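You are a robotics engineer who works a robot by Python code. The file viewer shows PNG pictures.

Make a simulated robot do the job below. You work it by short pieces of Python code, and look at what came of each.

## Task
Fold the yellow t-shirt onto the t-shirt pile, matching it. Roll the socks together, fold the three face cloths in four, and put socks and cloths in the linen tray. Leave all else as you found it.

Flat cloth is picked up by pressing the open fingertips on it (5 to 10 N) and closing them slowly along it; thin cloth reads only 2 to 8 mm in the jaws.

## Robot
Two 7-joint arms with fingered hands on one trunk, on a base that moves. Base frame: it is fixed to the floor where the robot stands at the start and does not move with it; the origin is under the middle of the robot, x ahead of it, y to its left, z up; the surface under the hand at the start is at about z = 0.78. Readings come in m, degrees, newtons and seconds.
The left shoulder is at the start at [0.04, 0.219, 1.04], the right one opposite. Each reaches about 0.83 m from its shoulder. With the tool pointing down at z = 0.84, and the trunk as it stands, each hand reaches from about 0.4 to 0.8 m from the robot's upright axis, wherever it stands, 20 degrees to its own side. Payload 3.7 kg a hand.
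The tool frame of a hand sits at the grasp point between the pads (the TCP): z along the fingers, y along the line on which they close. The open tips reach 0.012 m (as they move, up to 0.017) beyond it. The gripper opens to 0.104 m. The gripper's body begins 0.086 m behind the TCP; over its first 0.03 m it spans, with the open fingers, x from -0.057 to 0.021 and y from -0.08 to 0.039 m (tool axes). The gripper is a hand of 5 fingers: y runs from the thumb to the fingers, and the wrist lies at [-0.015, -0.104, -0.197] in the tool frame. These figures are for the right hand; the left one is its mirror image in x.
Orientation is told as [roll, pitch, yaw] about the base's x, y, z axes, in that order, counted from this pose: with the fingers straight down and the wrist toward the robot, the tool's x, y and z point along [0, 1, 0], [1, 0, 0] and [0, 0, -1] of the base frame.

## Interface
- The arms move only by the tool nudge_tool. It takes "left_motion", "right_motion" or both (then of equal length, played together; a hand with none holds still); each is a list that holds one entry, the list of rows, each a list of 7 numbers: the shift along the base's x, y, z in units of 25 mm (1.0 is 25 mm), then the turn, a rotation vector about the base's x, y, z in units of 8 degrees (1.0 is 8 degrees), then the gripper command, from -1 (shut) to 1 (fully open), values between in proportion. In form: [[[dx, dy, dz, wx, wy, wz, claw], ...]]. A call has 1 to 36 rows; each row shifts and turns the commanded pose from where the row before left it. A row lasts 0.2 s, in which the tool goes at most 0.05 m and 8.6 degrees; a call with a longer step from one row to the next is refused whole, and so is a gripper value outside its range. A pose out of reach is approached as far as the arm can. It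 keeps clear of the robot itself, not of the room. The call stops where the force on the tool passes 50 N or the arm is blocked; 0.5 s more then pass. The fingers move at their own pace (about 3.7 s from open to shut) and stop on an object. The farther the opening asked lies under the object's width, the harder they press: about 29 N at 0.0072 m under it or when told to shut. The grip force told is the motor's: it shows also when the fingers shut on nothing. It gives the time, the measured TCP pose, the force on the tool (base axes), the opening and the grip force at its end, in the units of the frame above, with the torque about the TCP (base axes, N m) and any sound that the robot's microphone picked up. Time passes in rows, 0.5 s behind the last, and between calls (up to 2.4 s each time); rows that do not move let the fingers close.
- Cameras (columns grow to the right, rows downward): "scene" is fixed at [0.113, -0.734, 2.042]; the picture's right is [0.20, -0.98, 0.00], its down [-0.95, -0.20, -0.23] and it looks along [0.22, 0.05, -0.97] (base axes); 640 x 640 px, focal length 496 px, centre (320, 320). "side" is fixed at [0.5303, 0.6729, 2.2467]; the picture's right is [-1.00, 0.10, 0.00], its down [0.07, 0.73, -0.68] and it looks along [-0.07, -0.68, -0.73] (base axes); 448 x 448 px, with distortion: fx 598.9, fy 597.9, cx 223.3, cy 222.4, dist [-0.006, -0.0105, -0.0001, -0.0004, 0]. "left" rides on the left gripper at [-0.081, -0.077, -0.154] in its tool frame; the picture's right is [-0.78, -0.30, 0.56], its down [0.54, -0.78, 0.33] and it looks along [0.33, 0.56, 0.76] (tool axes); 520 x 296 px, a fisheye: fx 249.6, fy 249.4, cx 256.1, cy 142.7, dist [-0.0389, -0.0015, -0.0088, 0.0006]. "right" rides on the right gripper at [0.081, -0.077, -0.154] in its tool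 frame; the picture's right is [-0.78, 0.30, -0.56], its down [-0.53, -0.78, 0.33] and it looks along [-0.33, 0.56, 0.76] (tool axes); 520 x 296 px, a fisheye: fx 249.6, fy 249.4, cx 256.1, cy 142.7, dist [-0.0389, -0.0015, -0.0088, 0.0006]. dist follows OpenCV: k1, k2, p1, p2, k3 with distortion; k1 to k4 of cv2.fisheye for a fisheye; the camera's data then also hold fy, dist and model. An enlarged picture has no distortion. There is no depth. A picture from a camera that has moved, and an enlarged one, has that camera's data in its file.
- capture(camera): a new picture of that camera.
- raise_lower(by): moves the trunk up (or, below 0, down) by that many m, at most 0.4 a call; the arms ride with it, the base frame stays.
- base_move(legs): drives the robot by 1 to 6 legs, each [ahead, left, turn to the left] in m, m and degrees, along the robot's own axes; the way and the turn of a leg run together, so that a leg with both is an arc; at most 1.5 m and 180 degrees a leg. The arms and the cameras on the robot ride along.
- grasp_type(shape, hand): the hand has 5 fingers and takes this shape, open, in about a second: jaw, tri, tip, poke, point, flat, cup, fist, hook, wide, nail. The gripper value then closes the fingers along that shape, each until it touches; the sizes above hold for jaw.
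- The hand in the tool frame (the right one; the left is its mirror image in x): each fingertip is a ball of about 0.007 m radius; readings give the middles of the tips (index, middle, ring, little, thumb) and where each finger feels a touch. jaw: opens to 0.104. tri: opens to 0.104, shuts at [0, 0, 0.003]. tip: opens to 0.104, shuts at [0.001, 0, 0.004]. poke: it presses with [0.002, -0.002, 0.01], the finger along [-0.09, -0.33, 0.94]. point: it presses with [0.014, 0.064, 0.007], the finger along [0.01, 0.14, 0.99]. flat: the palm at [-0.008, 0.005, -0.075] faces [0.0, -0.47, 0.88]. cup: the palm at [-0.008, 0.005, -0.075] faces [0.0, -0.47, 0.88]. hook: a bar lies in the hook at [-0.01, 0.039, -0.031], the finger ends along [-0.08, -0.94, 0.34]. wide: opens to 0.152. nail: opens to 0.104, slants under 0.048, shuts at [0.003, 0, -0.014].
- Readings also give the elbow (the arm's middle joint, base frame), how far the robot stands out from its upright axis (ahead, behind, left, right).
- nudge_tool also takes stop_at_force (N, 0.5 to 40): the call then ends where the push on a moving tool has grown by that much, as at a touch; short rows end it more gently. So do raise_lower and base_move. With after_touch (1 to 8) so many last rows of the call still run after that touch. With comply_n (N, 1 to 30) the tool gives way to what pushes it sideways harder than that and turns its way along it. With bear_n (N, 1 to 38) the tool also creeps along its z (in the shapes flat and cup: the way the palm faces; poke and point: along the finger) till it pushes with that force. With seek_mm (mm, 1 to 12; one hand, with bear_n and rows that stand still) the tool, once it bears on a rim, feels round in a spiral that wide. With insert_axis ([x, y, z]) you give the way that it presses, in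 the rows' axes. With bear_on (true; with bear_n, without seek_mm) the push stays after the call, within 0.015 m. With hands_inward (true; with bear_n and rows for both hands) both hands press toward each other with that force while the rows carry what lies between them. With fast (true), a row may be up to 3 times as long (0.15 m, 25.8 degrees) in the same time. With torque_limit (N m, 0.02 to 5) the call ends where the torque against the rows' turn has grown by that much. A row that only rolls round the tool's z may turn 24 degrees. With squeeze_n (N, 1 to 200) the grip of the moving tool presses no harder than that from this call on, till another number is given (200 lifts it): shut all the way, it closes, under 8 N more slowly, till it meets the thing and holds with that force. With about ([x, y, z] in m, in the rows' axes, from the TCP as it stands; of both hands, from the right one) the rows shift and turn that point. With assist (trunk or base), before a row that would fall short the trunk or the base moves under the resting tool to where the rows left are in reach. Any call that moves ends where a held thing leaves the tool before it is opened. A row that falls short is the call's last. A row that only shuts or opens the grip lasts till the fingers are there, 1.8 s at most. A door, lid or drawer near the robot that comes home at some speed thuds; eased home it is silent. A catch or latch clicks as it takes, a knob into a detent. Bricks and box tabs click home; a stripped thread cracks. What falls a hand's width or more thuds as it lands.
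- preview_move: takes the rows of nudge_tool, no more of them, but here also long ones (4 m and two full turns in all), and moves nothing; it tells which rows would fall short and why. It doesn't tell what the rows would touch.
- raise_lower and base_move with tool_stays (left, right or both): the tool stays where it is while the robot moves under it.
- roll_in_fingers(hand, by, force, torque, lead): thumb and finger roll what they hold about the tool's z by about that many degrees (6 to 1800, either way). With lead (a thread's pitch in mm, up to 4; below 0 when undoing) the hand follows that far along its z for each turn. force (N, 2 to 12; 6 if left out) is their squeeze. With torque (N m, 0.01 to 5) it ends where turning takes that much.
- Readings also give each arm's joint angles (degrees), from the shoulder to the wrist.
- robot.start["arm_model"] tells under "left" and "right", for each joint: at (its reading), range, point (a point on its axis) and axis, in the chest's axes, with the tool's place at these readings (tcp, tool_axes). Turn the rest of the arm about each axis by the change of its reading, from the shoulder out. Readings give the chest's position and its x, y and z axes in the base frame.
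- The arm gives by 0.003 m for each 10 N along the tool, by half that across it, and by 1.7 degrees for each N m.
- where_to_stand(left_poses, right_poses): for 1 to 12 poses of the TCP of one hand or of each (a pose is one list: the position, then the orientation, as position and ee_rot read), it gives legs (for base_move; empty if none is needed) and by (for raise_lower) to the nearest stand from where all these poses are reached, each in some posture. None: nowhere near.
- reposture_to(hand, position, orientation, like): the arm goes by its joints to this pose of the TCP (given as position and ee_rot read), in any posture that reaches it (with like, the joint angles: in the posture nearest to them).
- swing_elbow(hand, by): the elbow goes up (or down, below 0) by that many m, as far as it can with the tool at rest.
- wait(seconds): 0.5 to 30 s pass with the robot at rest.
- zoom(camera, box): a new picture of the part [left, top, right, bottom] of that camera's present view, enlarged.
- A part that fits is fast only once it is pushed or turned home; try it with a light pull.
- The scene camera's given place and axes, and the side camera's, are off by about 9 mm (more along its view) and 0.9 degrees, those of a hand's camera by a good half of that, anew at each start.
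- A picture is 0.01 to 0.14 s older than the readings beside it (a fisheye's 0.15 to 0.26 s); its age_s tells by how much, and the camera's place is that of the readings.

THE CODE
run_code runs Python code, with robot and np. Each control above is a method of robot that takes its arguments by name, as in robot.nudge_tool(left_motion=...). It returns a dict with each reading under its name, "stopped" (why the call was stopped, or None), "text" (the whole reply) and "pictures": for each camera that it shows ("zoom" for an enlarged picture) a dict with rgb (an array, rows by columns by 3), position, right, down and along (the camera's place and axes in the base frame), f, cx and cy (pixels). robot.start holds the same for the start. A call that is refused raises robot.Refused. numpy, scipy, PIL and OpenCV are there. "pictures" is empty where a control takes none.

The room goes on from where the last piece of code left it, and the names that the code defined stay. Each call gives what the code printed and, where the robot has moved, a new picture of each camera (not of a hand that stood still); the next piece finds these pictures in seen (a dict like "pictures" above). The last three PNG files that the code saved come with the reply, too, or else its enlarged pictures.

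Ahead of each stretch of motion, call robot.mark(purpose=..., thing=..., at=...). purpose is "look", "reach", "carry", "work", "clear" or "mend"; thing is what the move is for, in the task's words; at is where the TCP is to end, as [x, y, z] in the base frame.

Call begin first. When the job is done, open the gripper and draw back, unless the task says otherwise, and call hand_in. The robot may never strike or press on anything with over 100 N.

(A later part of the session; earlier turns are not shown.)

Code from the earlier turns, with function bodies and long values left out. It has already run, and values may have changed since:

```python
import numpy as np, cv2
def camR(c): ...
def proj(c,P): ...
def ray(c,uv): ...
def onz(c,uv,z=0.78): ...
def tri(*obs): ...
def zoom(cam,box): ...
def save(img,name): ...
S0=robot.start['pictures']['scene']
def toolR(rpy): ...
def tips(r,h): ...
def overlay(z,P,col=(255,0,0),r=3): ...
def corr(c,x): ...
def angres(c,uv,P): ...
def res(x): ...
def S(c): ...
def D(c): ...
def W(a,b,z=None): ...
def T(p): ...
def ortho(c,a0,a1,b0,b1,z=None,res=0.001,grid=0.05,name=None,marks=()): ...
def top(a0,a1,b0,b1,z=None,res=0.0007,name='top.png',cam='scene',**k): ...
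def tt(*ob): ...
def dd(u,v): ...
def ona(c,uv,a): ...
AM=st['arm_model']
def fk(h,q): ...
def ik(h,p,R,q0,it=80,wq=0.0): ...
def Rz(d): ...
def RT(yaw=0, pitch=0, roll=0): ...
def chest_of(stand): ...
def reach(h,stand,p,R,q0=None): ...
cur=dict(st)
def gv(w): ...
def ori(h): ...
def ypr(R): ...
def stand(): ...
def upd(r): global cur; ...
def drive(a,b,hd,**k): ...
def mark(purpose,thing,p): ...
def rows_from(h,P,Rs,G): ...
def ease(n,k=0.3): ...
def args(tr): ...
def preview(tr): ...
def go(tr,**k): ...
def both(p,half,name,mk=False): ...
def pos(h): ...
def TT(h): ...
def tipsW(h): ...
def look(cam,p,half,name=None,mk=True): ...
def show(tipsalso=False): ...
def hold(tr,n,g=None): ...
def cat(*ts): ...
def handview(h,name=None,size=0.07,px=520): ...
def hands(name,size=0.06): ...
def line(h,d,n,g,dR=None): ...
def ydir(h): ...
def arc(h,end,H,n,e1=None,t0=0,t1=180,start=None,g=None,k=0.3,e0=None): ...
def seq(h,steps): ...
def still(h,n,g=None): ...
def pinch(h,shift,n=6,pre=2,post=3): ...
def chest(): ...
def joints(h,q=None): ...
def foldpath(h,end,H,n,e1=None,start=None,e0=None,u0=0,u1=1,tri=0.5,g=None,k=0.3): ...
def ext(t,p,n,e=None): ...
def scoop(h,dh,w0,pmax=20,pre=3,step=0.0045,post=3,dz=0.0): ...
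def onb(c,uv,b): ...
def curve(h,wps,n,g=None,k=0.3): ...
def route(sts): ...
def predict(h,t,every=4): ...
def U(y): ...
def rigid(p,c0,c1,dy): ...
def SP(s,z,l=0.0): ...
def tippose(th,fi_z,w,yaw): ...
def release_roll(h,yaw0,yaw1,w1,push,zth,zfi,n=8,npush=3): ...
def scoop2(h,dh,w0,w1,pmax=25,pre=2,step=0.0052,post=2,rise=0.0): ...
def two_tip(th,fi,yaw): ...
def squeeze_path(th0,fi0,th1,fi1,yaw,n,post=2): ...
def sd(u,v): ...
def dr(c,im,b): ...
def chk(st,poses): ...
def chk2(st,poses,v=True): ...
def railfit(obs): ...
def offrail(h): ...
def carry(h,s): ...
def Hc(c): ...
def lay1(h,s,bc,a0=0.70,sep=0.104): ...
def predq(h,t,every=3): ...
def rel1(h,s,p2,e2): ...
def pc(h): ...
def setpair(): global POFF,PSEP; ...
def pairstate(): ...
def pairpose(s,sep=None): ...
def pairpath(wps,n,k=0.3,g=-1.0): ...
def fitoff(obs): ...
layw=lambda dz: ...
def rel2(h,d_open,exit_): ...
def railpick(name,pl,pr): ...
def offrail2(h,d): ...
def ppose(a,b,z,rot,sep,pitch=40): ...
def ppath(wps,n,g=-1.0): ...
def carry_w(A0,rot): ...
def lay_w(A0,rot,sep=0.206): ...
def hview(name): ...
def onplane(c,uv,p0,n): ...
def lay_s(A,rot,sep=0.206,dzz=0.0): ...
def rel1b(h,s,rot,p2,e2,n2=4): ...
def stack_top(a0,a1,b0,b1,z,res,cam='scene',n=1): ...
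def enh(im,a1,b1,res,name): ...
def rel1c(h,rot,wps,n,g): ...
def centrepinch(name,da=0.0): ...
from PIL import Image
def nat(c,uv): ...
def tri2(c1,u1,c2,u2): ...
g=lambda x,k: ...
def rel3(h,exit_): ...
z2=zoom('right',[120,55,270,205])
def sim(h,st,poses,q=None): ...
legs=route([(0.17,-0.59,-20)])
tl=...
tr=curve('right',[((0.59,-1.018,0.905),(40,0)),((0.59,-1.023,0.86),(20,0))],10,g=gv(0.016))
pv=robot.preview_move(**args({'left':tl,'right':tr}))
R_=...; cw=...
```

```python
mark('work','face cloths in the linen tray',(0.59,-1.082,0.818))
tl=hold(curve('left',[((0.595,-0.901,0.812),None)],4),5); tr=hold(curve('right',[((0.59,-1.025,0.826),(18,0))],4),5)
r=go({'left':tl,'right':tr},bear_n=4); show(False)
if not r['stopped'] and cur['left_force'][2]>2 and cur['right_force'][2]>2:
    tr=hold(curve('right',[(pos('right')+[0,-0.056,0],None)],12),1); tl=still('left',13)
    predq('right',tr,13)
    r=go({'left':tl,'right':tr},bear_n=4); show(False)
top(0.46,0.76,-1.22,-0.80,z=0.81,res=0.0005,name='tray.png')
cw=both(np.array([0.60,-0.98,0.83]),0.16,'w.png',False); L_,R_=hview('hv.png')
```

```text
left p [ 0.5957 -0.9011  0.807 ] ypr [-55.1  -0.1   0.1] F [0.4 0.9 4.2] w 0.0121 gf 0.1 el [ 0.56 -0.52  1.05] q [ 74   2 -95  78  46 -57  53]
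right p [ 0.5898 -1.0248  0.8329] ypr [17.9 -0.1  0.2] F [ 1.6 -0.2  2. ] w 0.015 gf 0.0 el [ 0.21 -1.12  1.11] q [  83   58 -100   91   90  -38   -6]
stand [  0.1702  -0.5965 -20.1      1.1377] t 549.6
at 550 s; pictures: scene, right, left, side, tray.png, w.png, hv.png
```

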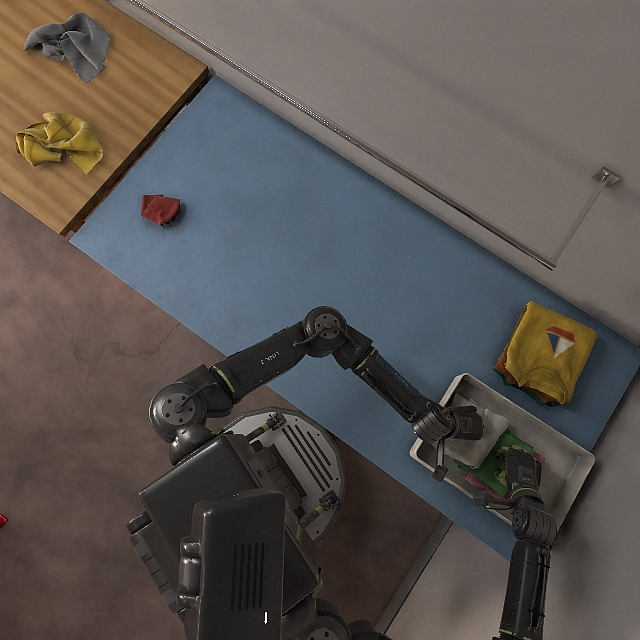

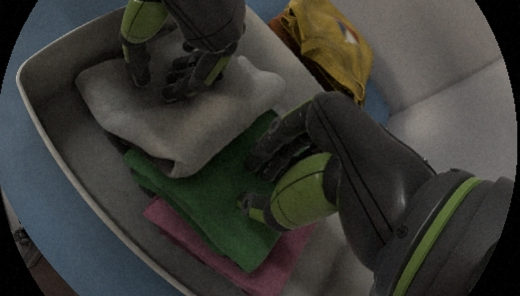

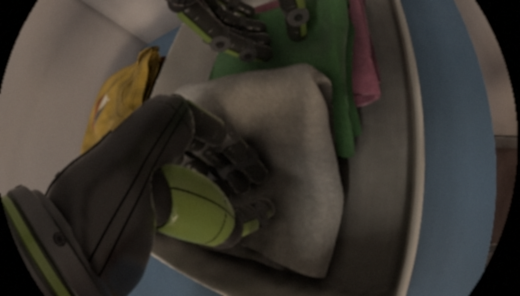

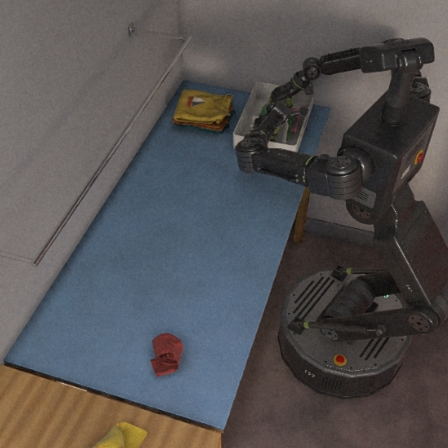

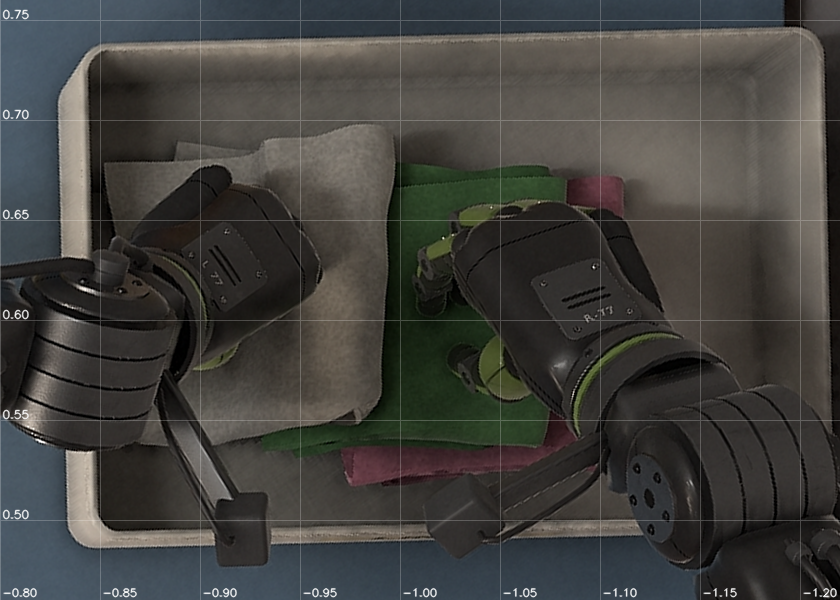

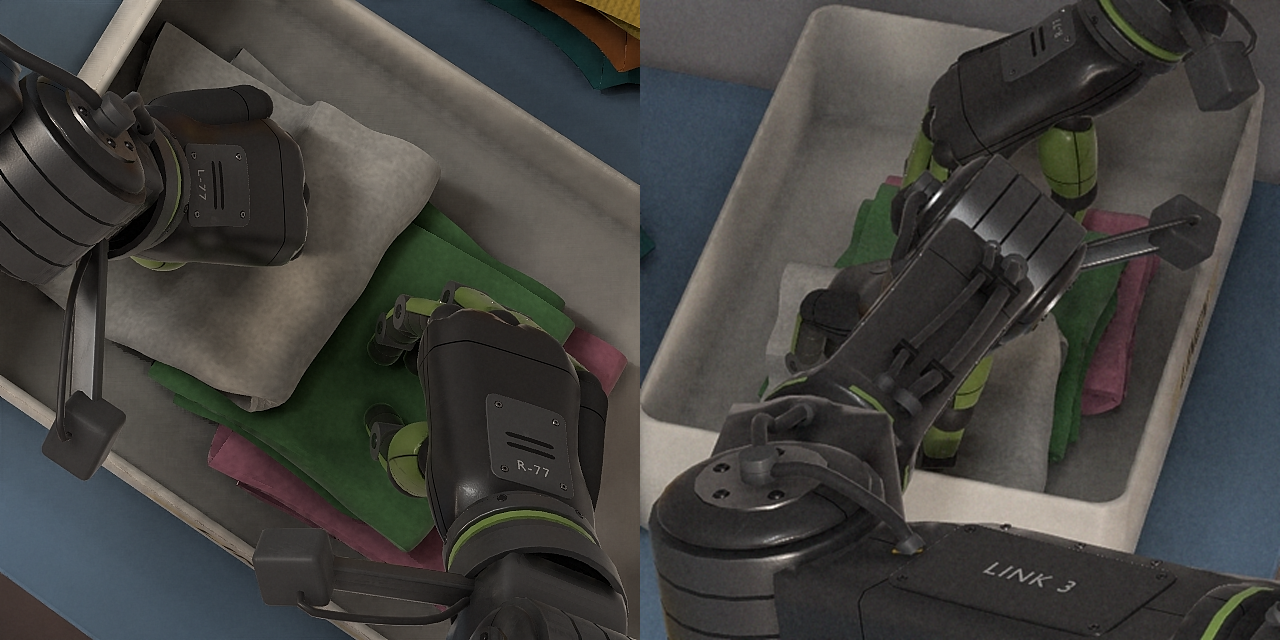

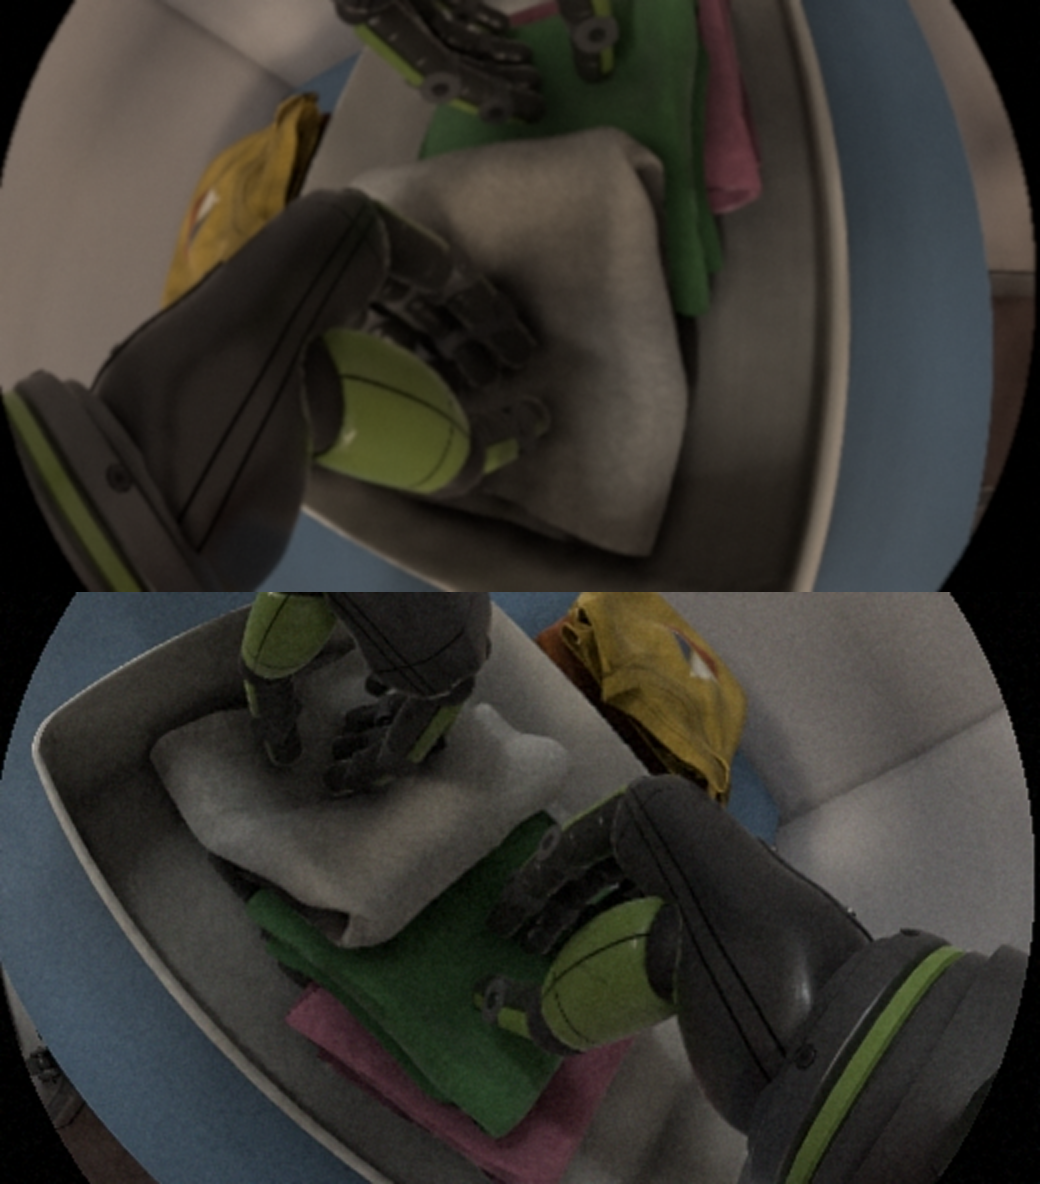

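```python
tr=still('right',3); tr=cat(tr,curve('right',[(pos('right')+[0,-0.056,0],None)],14)); tl=still('left',17)
predq('right',tr,17)
r=go({'left':tl,'right':tr},bear_n=4); show(False)
top(0.46,0.76,-1.22,-0.80,z=0.81,res=0.0005,name='tray.png')
cw=both(np.array([0.60,-0.98,0.83]),0.16,'w.png',False); L_,R_=hview('hv.png')
```

```text
r 16 [ 0.59  -1.081  0.833] [ 81.  59. -96.  81. 102. -40. -24.] [ 0.21 -1.12  1.11] 0.000
left p [ 0.5956 -0.9015  0.8057] ypr [-55.1  -0.1   0.1] F [ 0.9 -0.4  3.7] w 0.0099 gf 0.6 el [ 0.56 -0.52  1.05] q [ 74   2 -95  78  46 -56  53]
right p [ 0.59   -1.0808  0.8275] ypr [17.8 -0.1  0.2] F [1.7 0.8 3.6] w 0.0152 gf 0.0 el [ 0.21 -1.12  1.1 ] q [ 80  59 -95  81 101 -40 -23]
stand [  0.1702  -0.5965 -20.1      1.1377] t 553.5
at 554 s; pictures: scene, right, side, tray.png, w.png, hv.png
```

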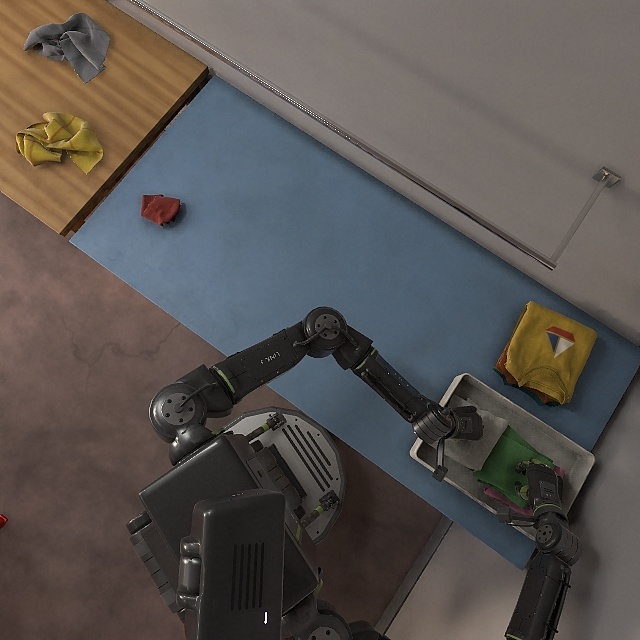

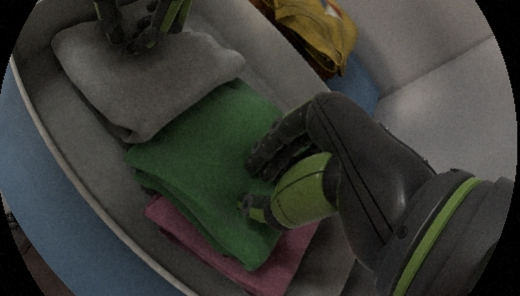

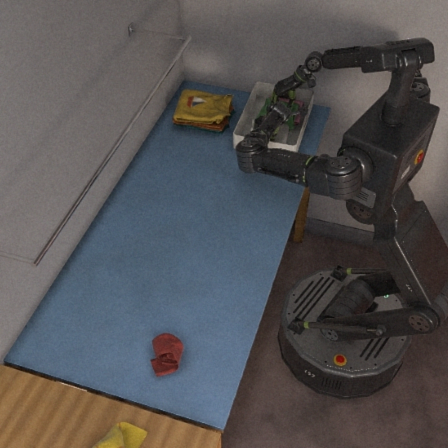

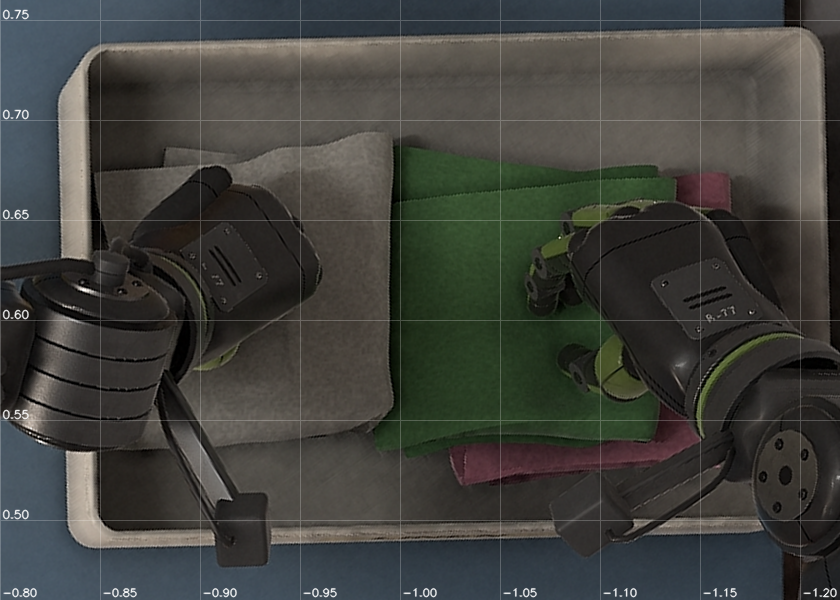

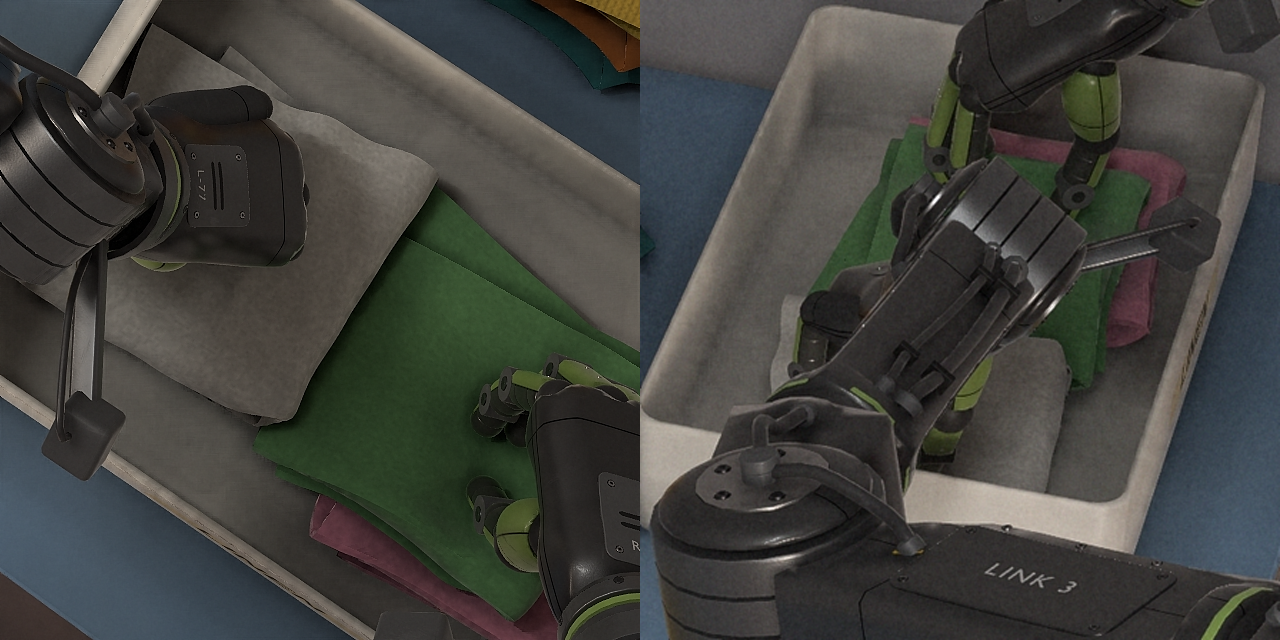

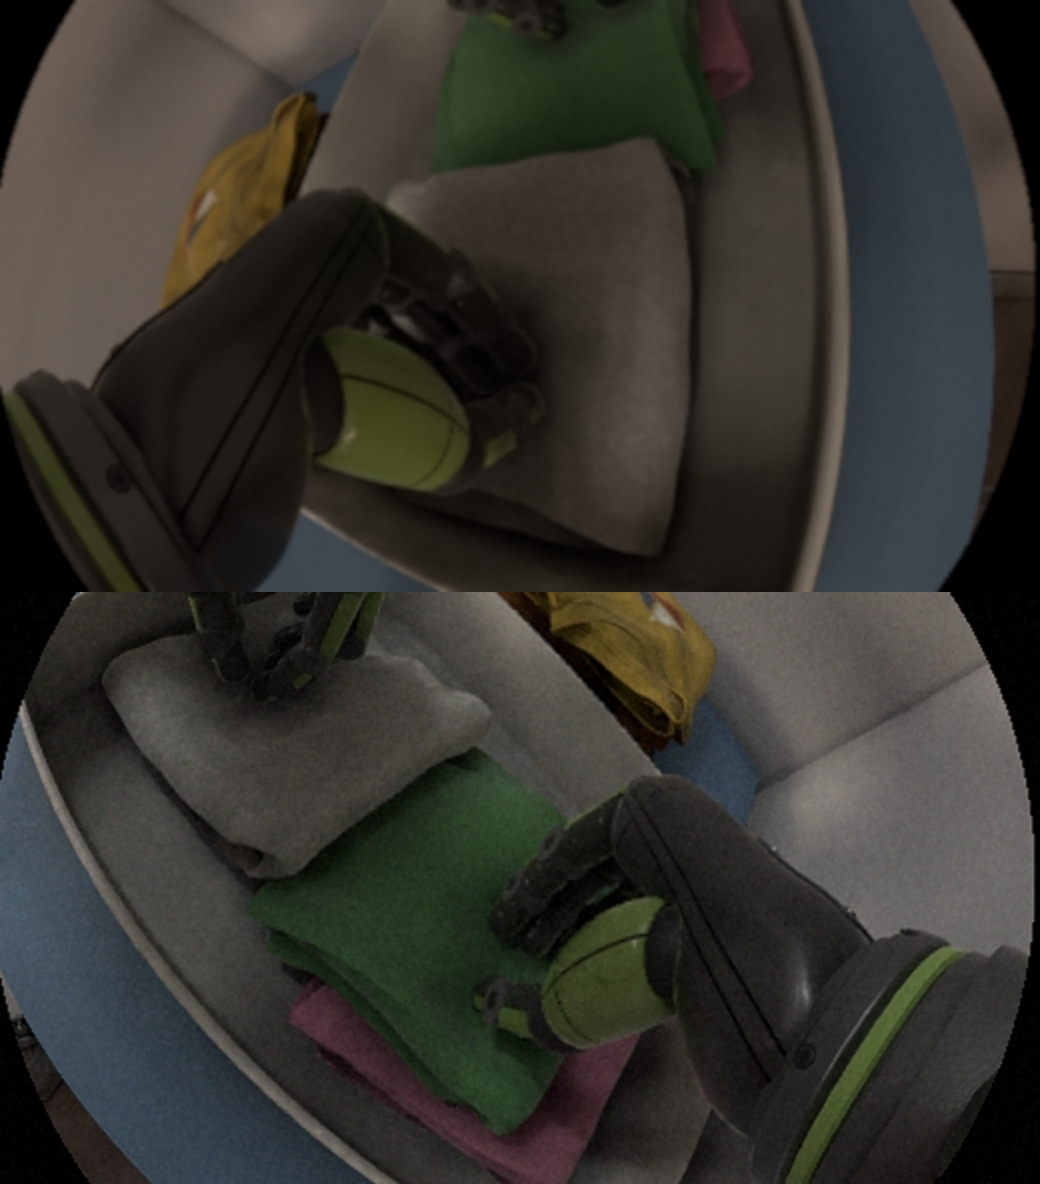

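```python
tl=curve('left',[((0.595,-0.90,0.84),None),((0.585,-0.88,0.905),(-52,2)),((0.555,-0.75,0.95),(-40,5))],10)
predq('left',tl,5)
mark('clear','white face cloth',tl[0][-1])
r=go({'left':tl}); show(False)
top(0.46,0.76,-1.22,-0.80,z=0.80,res=0.0005,name='tray0.png')
mark('work','face cloths in the linen tray',pos('right')+[0,0.025,0])
r=go({'right':hold(curve('right',[(pos('right')+[0,0.025,0],None)],9),1)},bear_n=4); show(False)
top(0.46,0.76,-1.22,-0.80,z=0.80,res=0.0005,name='tray.png')
z2=zoom('right',[30,0,270,200]); save(cv2.resize(g(z2['rgb'],1.6),(800,800),interpolation=cv2.INTER_CUBIC),'z.png')
```

```text
l 4 [ 0.581 -0.869  0.916] [ 84.   8. -89.  95.  50. -70.  62.] [ 0.59 -0.49  1.1 ] 0.000
l 9 [ 0.555 -0.75   0.95 ] [ 86.  24. -87. 124.  47. -86.  80.] [ 0.6  -0.4   1.12] 0.000
left p [ 0.555  -0.7497  0.9479] ypr [-40.    5.2  -0.3] F [ 0.9  0.6 -0.1] w 0.0136 gf 0.1 el [ 0.6  -0.39  1.12] q [ 86  25 -87 125  46 -86  80]
right p [ 0.5905 -1.0807  0.8271] ypr [17.9 -0.   0.2] F [2.4 0.6 3.2] w 0.0077 gf 0.6 el [ 0.21 -1.12  1.1 ] q [ 79  59 -95  81 101 -40 -23]
stand [  0.1702  -0.5965 -20.1      1.1382] t 556.0
left p [ 0.555  -0.7497  0.9479] ypr [-40.    5.1  -0.2] F [ 0.8  0.4 -0.1] w 0.0136 gf 0.0 el [ 0.6  -0.39  1.12] q [ 86  25 -87 125  46 -86  80]
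right p [ 0.5901 -1.0561  0.8252] ypr [17.9 -0.1  0.1] F [ 1.5 -1.4  3.7] w 0.0075 gf 0.2 el [ 0.21 -1.12  1.11] q [ 80  59 -97  85  96 -38 -16]
stand [  0.1702  -0.5965 -20.1      1.1381] t 558.3
at 558 s; pictures: scene, right, left, side, tray0.png, tray.png, z.png
```

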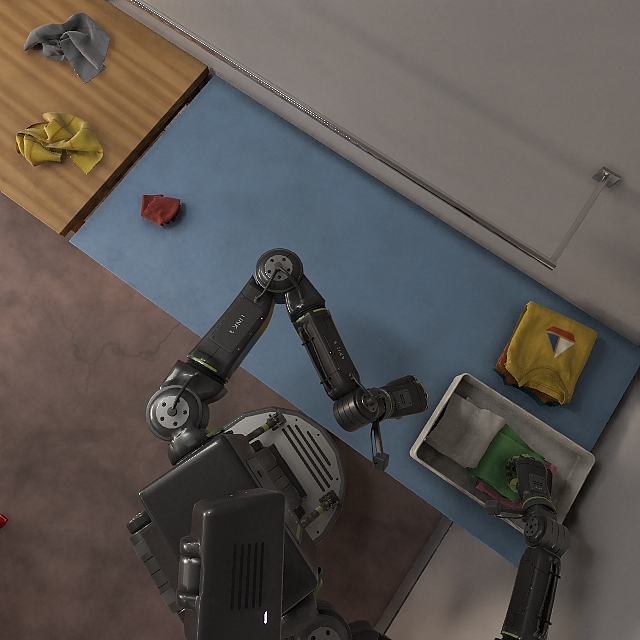

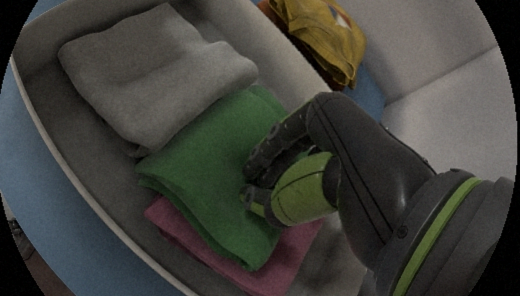

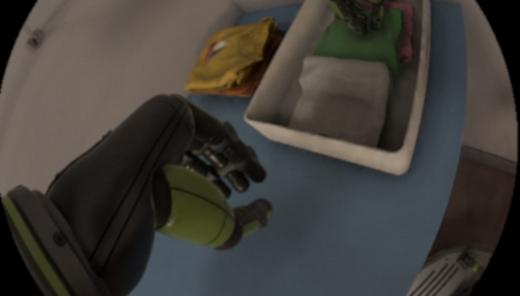

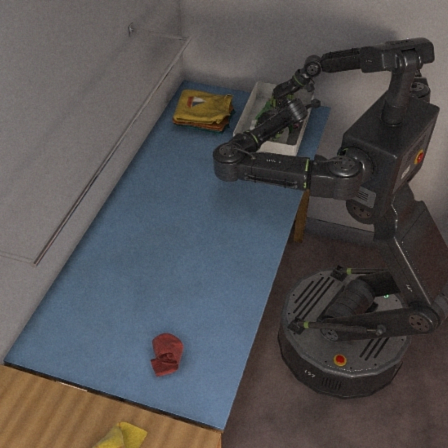

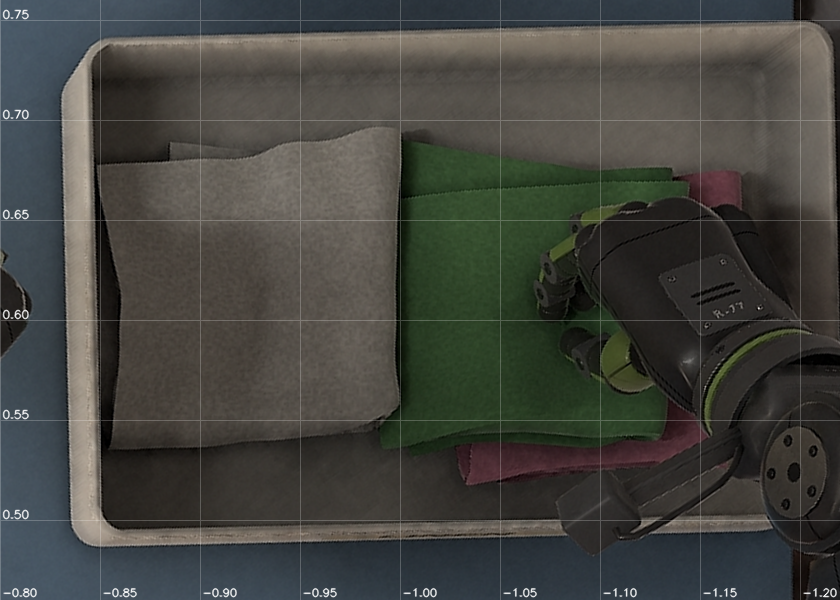

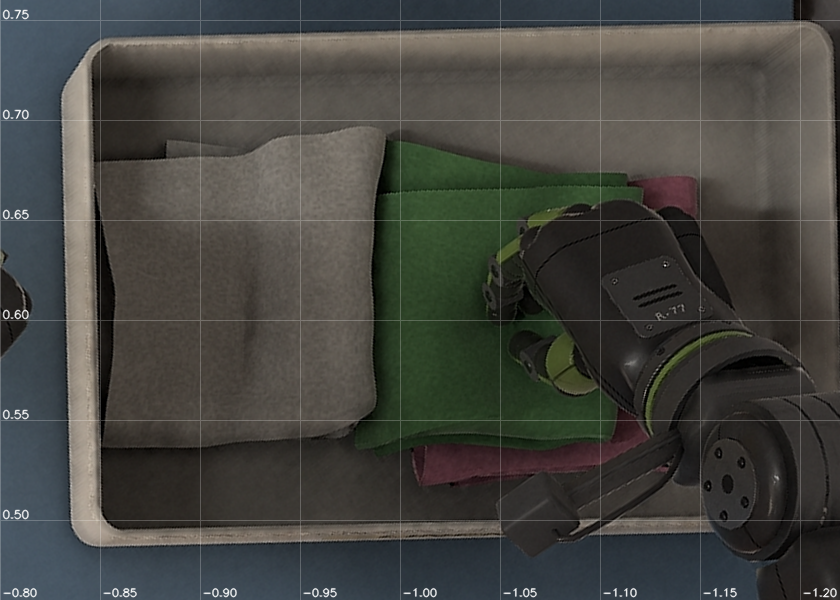

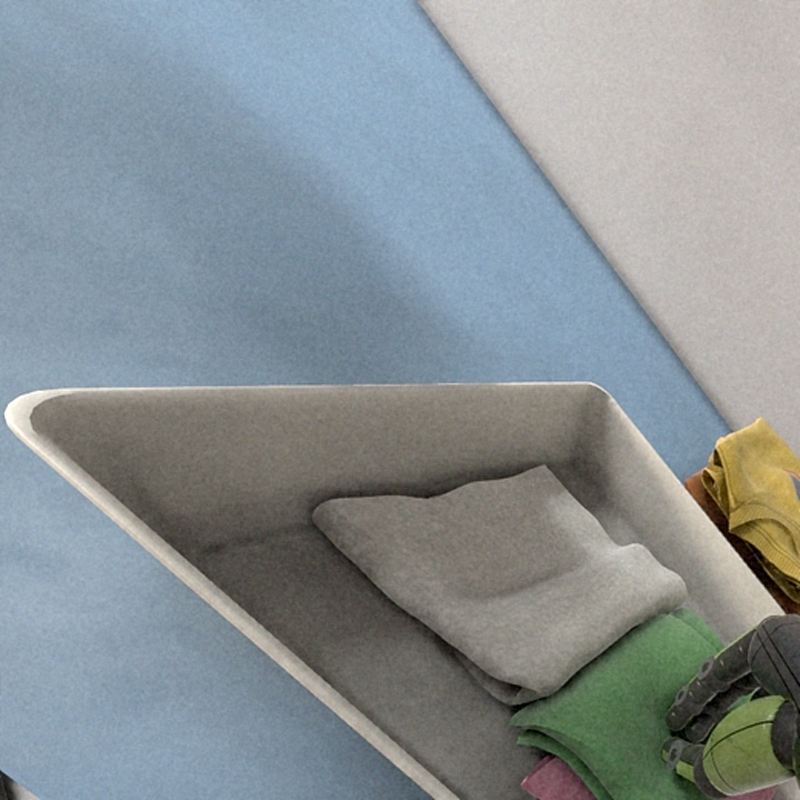

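```python
mark('mend','face cloths in the linen tray',pos('right')+[0,-0.031,0])
r=go({'right':hold(curve('right',[(pos('right')+[0,-0.031,0],None)],9),1)},bear_n=4); show(False)
tr=curve('right',[(pos('right')+[0,0,0.03],None),((0.585,-1.07,0.92),(18,3)),((0.56,-0.99,0.975),(15,10))],9)
predq('right',tr,3)
mark('clear','face cloths in the linen tray',tr[0][-1])
r=go({'right':tr}); show(False)
top(0.46,0.76,-1.22,-0.80,z=0.80,res=0.0005,name='tray.png')
cw=both(np.array([0.60,-0.98,0.81]),0.2,'w.png',False); L_,R_=hview('hv.png')
```

```text
left p [ 0.555  -0.7496  0.9479] ypr [-40.    5.1  -0.3] F [ 1.1  0.5 -0.2] w 0.0136 gf 0.0 el [ 0.6  -0.39  1.12] q [ 86  25 -87 125  46 -86  80]
right p [ 0.5904 -1.0848  0.8255] ypr [18.  -0.   0.2] F [1.9 1.4 3.8] w 0.0075 gf 0.6 el [ 0.21 -1.12  1.1 ] q [ 78  59 -94  80 102 -40 -25]
stand [  0.1702  -0.5965 -20.1      1.1381] t 560.6
r 2 [ 0.589 -1.081  0.886] [ 84.  62. -92.  84. 101. -45. -22.] [ 0.2  -1.12  1.12] 0.000
r 5 [ 0.577 -1.045  0.949] [ 90.  67. -91.  97.  97. -47. -10.] [ 0.17 -1.13  1.14] 0.000
r 8 [ 0.56  -0.99   0.975] [ 93.  70. -91. 112.  84. -44.  10.] [ 0.15 -1.13  1.15] 0.000
left p [ 0.5551 -0.7498  0.9478] ypr [-40.    5.1  -0.3] F [ 0.7  0.5 -0.2] w 0.0136 gf 0.0 el [ 0.6  -0.39  1.12] q [ 86  25 -87 125  46 -86  80]
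right p [ 0.5593 -0.9918  0.9746] ypr [14.9  9.9 -0.1] F [ 1.8 -0.1  0.7] w 0.0178 gf 0.1 el [ 0.15 -1.13  1.14] q [ 92  70 -90 112  84 -45  10]
stand [  0.1702  -0.5965 -20.1      1.1382] t 562.7
at 563 s; pictures: scene, right, side, tray.png, w.png, hv.png
```

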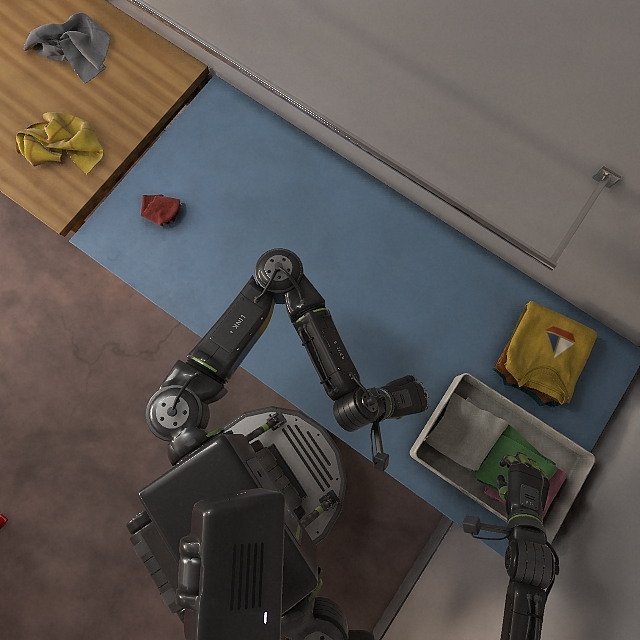

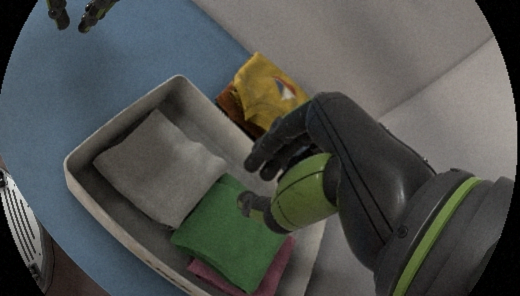

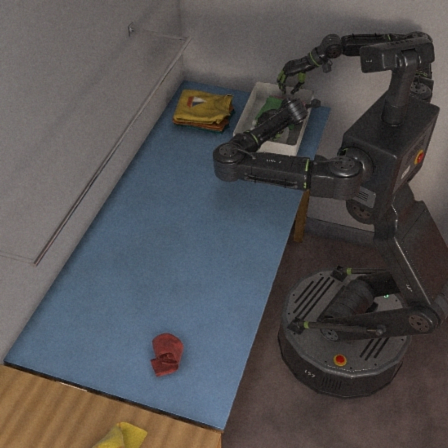

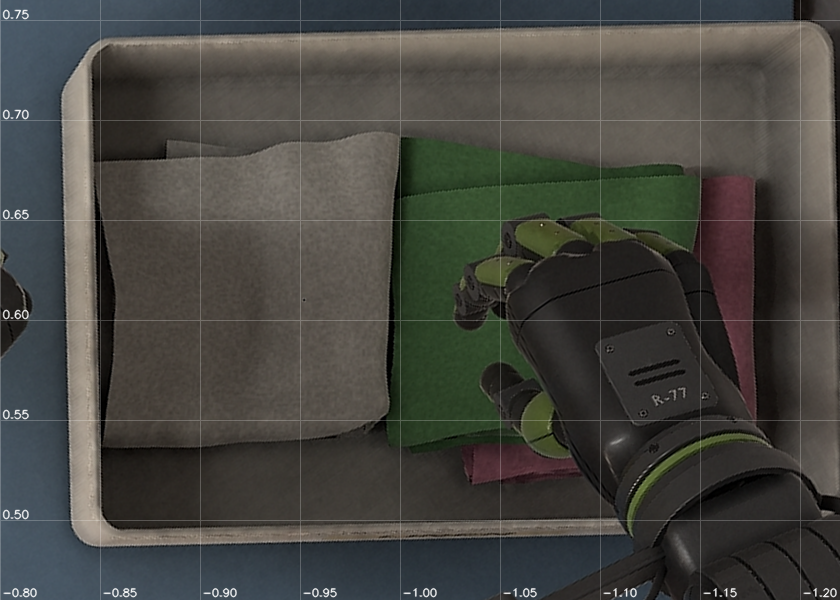

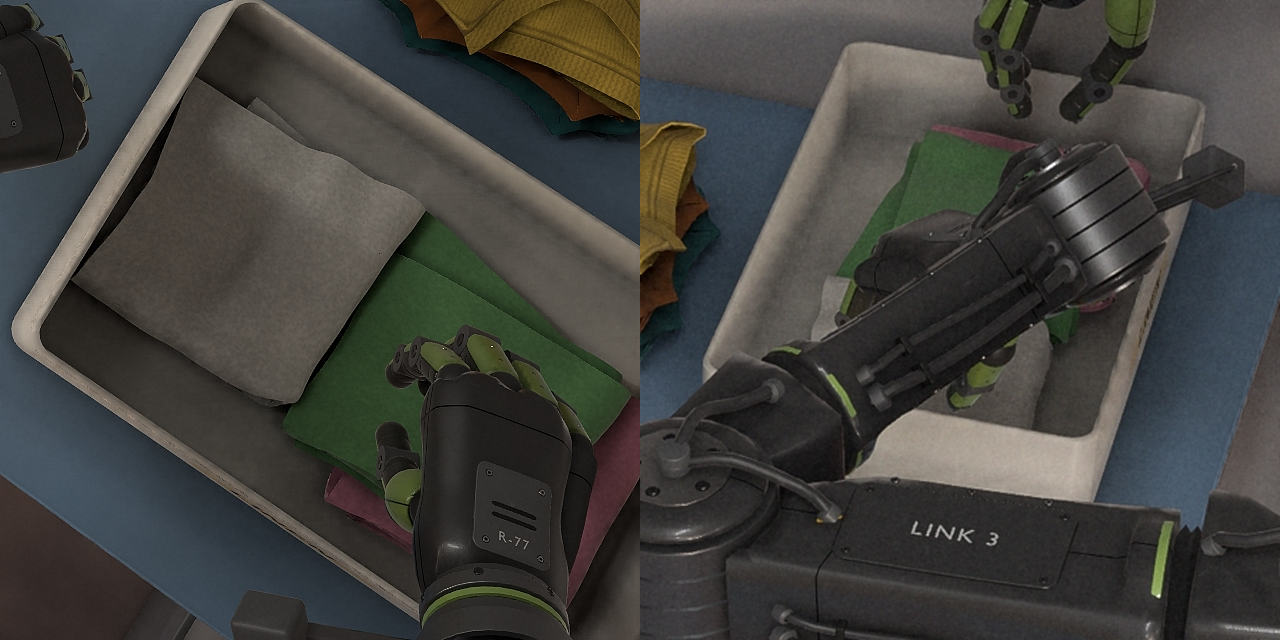

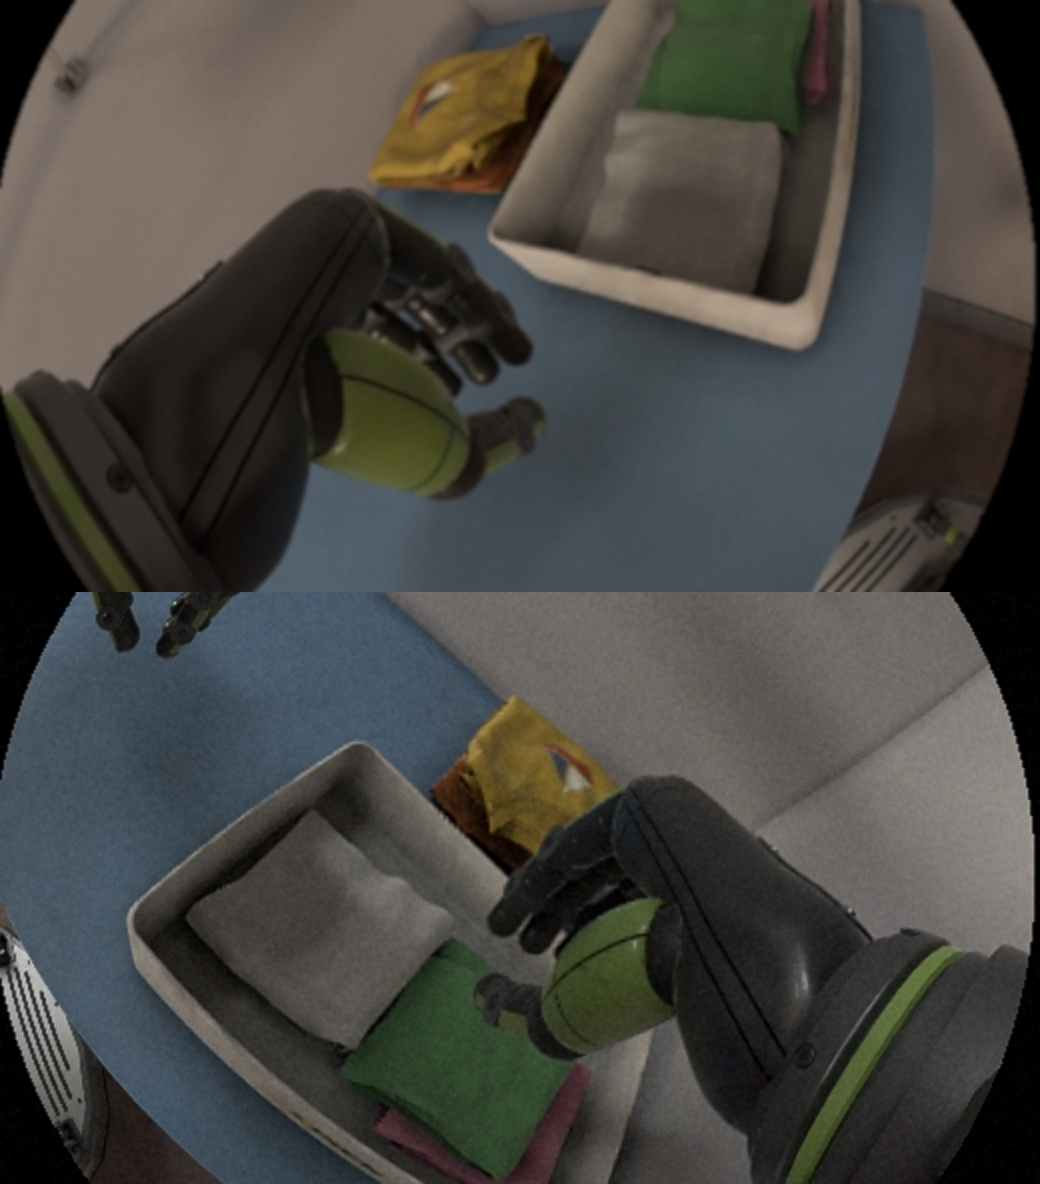

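```python
top(0.56,0.72,-0.02,0.17,z=0.805,res=0.00025,name='socks.png')
cs=both(np.array([0.64,0.07,0.80]),0.08,'s2.png',False)
print([l for l in cur['text'].split('\n') if 'stands out' in l])
c0=S(S0); print('case',T(onz(c0,(3,520),0.05)),'stool',T(onz(c0,(245,622),0.45)))
r=robot.capture(camera='scene'); Image.fromarray(r['pictures']['scene']['rgb']).resize((1024,1024)).save('sc.png')
```

```text
['stands out: [0.56, 0.36, 0.39, 0.58]']
case [-0.5435  0.1457  0.05  ] stool [-0.154 -0.769  0.45 ]
at 563 s; pictures: socks.png, s2.png, sc.png
```

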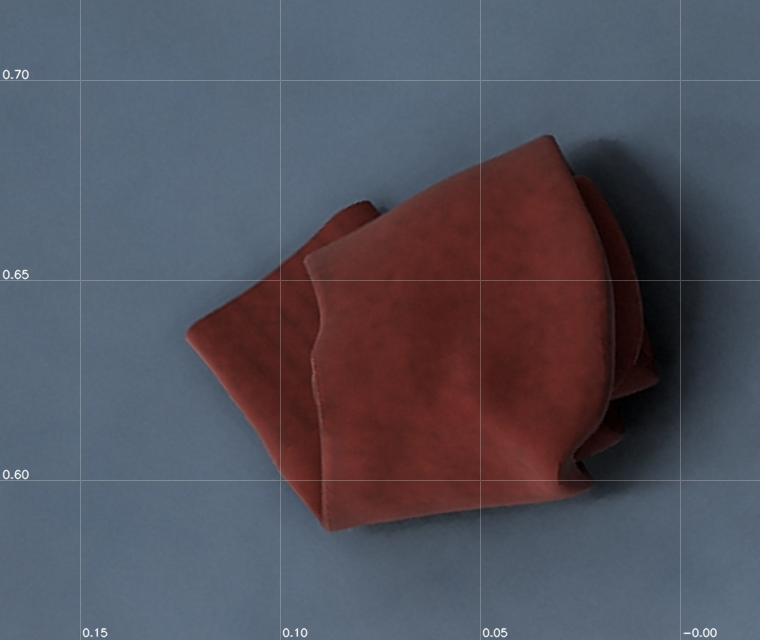

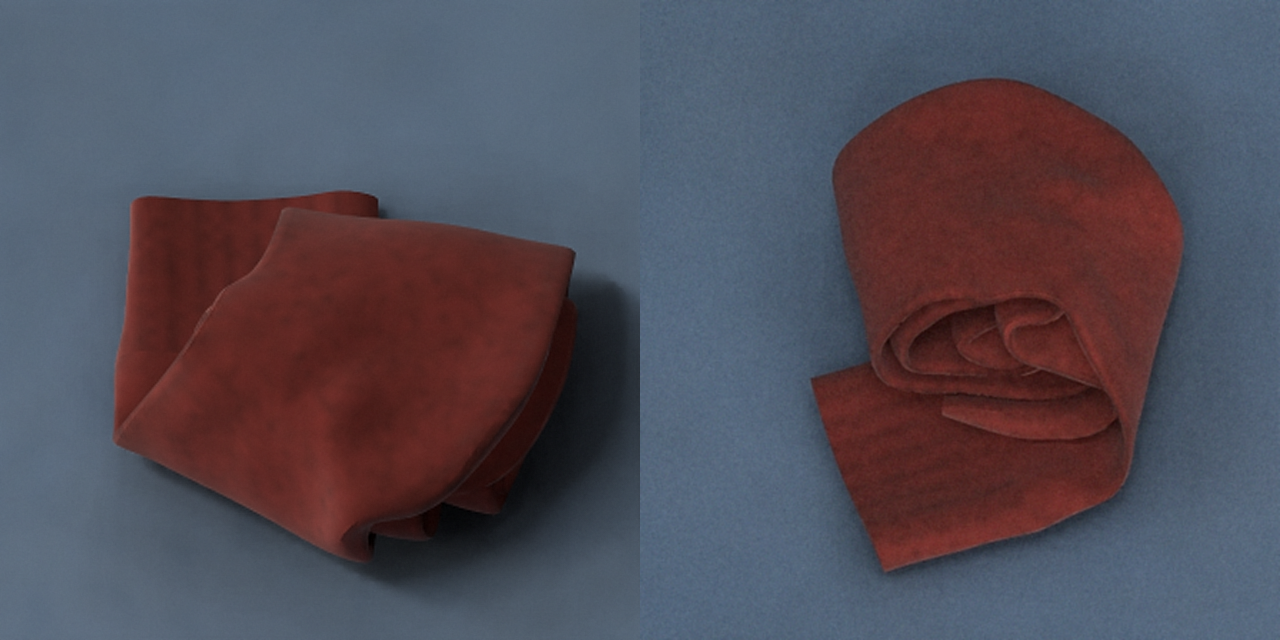

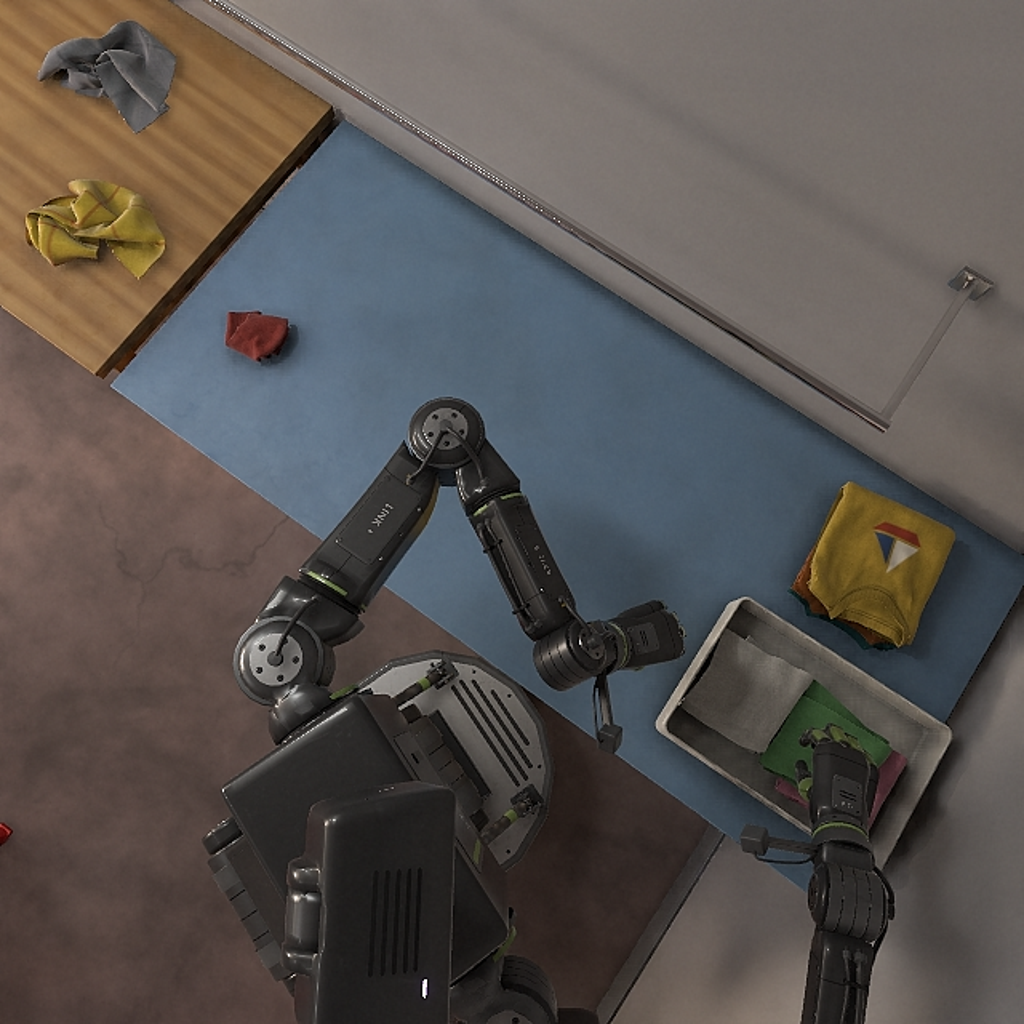

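```python
legs=route([(0.16,-0.31,8)]); print(legs)
mark('reach','socks',(0.632,0.053,0.86))
r=upd(robot.base_move(legs=legs)); show(False)
tl=curve('left',[((0.61,-0.08,0.935),(0,2)),((0.63,0.035,0.895),(7,0)),((0.632,0.053,0.85),(8,0))],16,g=1.0)
predq('left',tl,4)
pv=robot.preview_move(**args({'left':tl})); print(pv['text'][:60])
if 'every row is in reach' in pv['text']:
    r=go({'left':tl}); show(True)
    cs=both(np.array([0.635,0.06,0.83]),0.09,'s2.png',True); z=zoom('left',[170,100,340,290]); save(z['rgb'],'z.png')
```

```text
[[-0.043083628746480696, 0.28590671577542404, 28.1]]
left p [ 0.5695 -0.2664  0.948 ] ypr [-12.    5.1  -0.1] F [0.8 0.4 0. ] w 0.0136 gf 0.1 el [0.44 0.07 1.12] q [ 86  25 -87 125  46 -86  80]
right p [ 0.6879 -0.4791  0.9731] ypr [42.9  9.8  0.1] F [1.9 0.7 1.1] w 0.0178 gf 0.0 el [ 0.39 -0.79  1.14] q [ 92  70 -90 112  84 -45  10]
stand [ 0.1547 -0.3073  8.1     1.1383] t 564.9
l 3 [ 0.585 -0.199  0.946] [ 86.  36. -86. 125.  48. -82.  76.] [0.41 0.12 1.12] 0.000
l 7 [ 0.608 -0.09   0.936] [ 85.  51. -86. 122.  52. -74.  66.] [0.34 0.18 1.12] 0.000
l 11 [0.628 0.021 0.906] [ 82.  62. -87. 112.  55. -64.  55.] [0.29 0.2  1.12] 0.000
l 15 [0.632 0.053 0.85 ] [ 76.  63. -89. 106.  50. -56.  56.] [0.28 0.21 1.1 ] 0.000
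every row is in reach
left fingertips at the last pose, as n
left p [0.6312 0.0545 0.8499] ypr [ 7.8  0.1 -0.1] F [ 0.7  1.3 -0.7] w 0.0979 gf 0.0 el [0.28 0.21 1.1 ] q [ 74  63 -87 107  50 -56  55]
   tips [[-0.0061, 0.0561, 0.0043], [0.0101, 0.0589, 0.0043], [0.0274, 0.0585, 0.0008], [0.0432, 0.0569, -0.0196], [0.0001, -0.0584, 0.0014]]
right p [ 0.6871 -0.4752  0.9744] ypr [43.   9.8 -0.1] F [1.9 0.8 0.8] w 0.0178 gf 0.0 el [ 0.39 -0.79  1.14] q [ 92  70 -90 112  84 -45  10]
   tips [[0.0053, 0.0152, 0.0038], [-0.011, 0.0148, 0.0041], [-0.0283, 0.0163, -0.0006], [-0.043, 0.0181, -0.0118], [-0.0006, -0.0155, 0.0013]]
stand [ 0.1547 -0.307   8.1     1.1379] t 569.2
at 570 s; pictures: scene, right, left, side, s2.png, z.png
```

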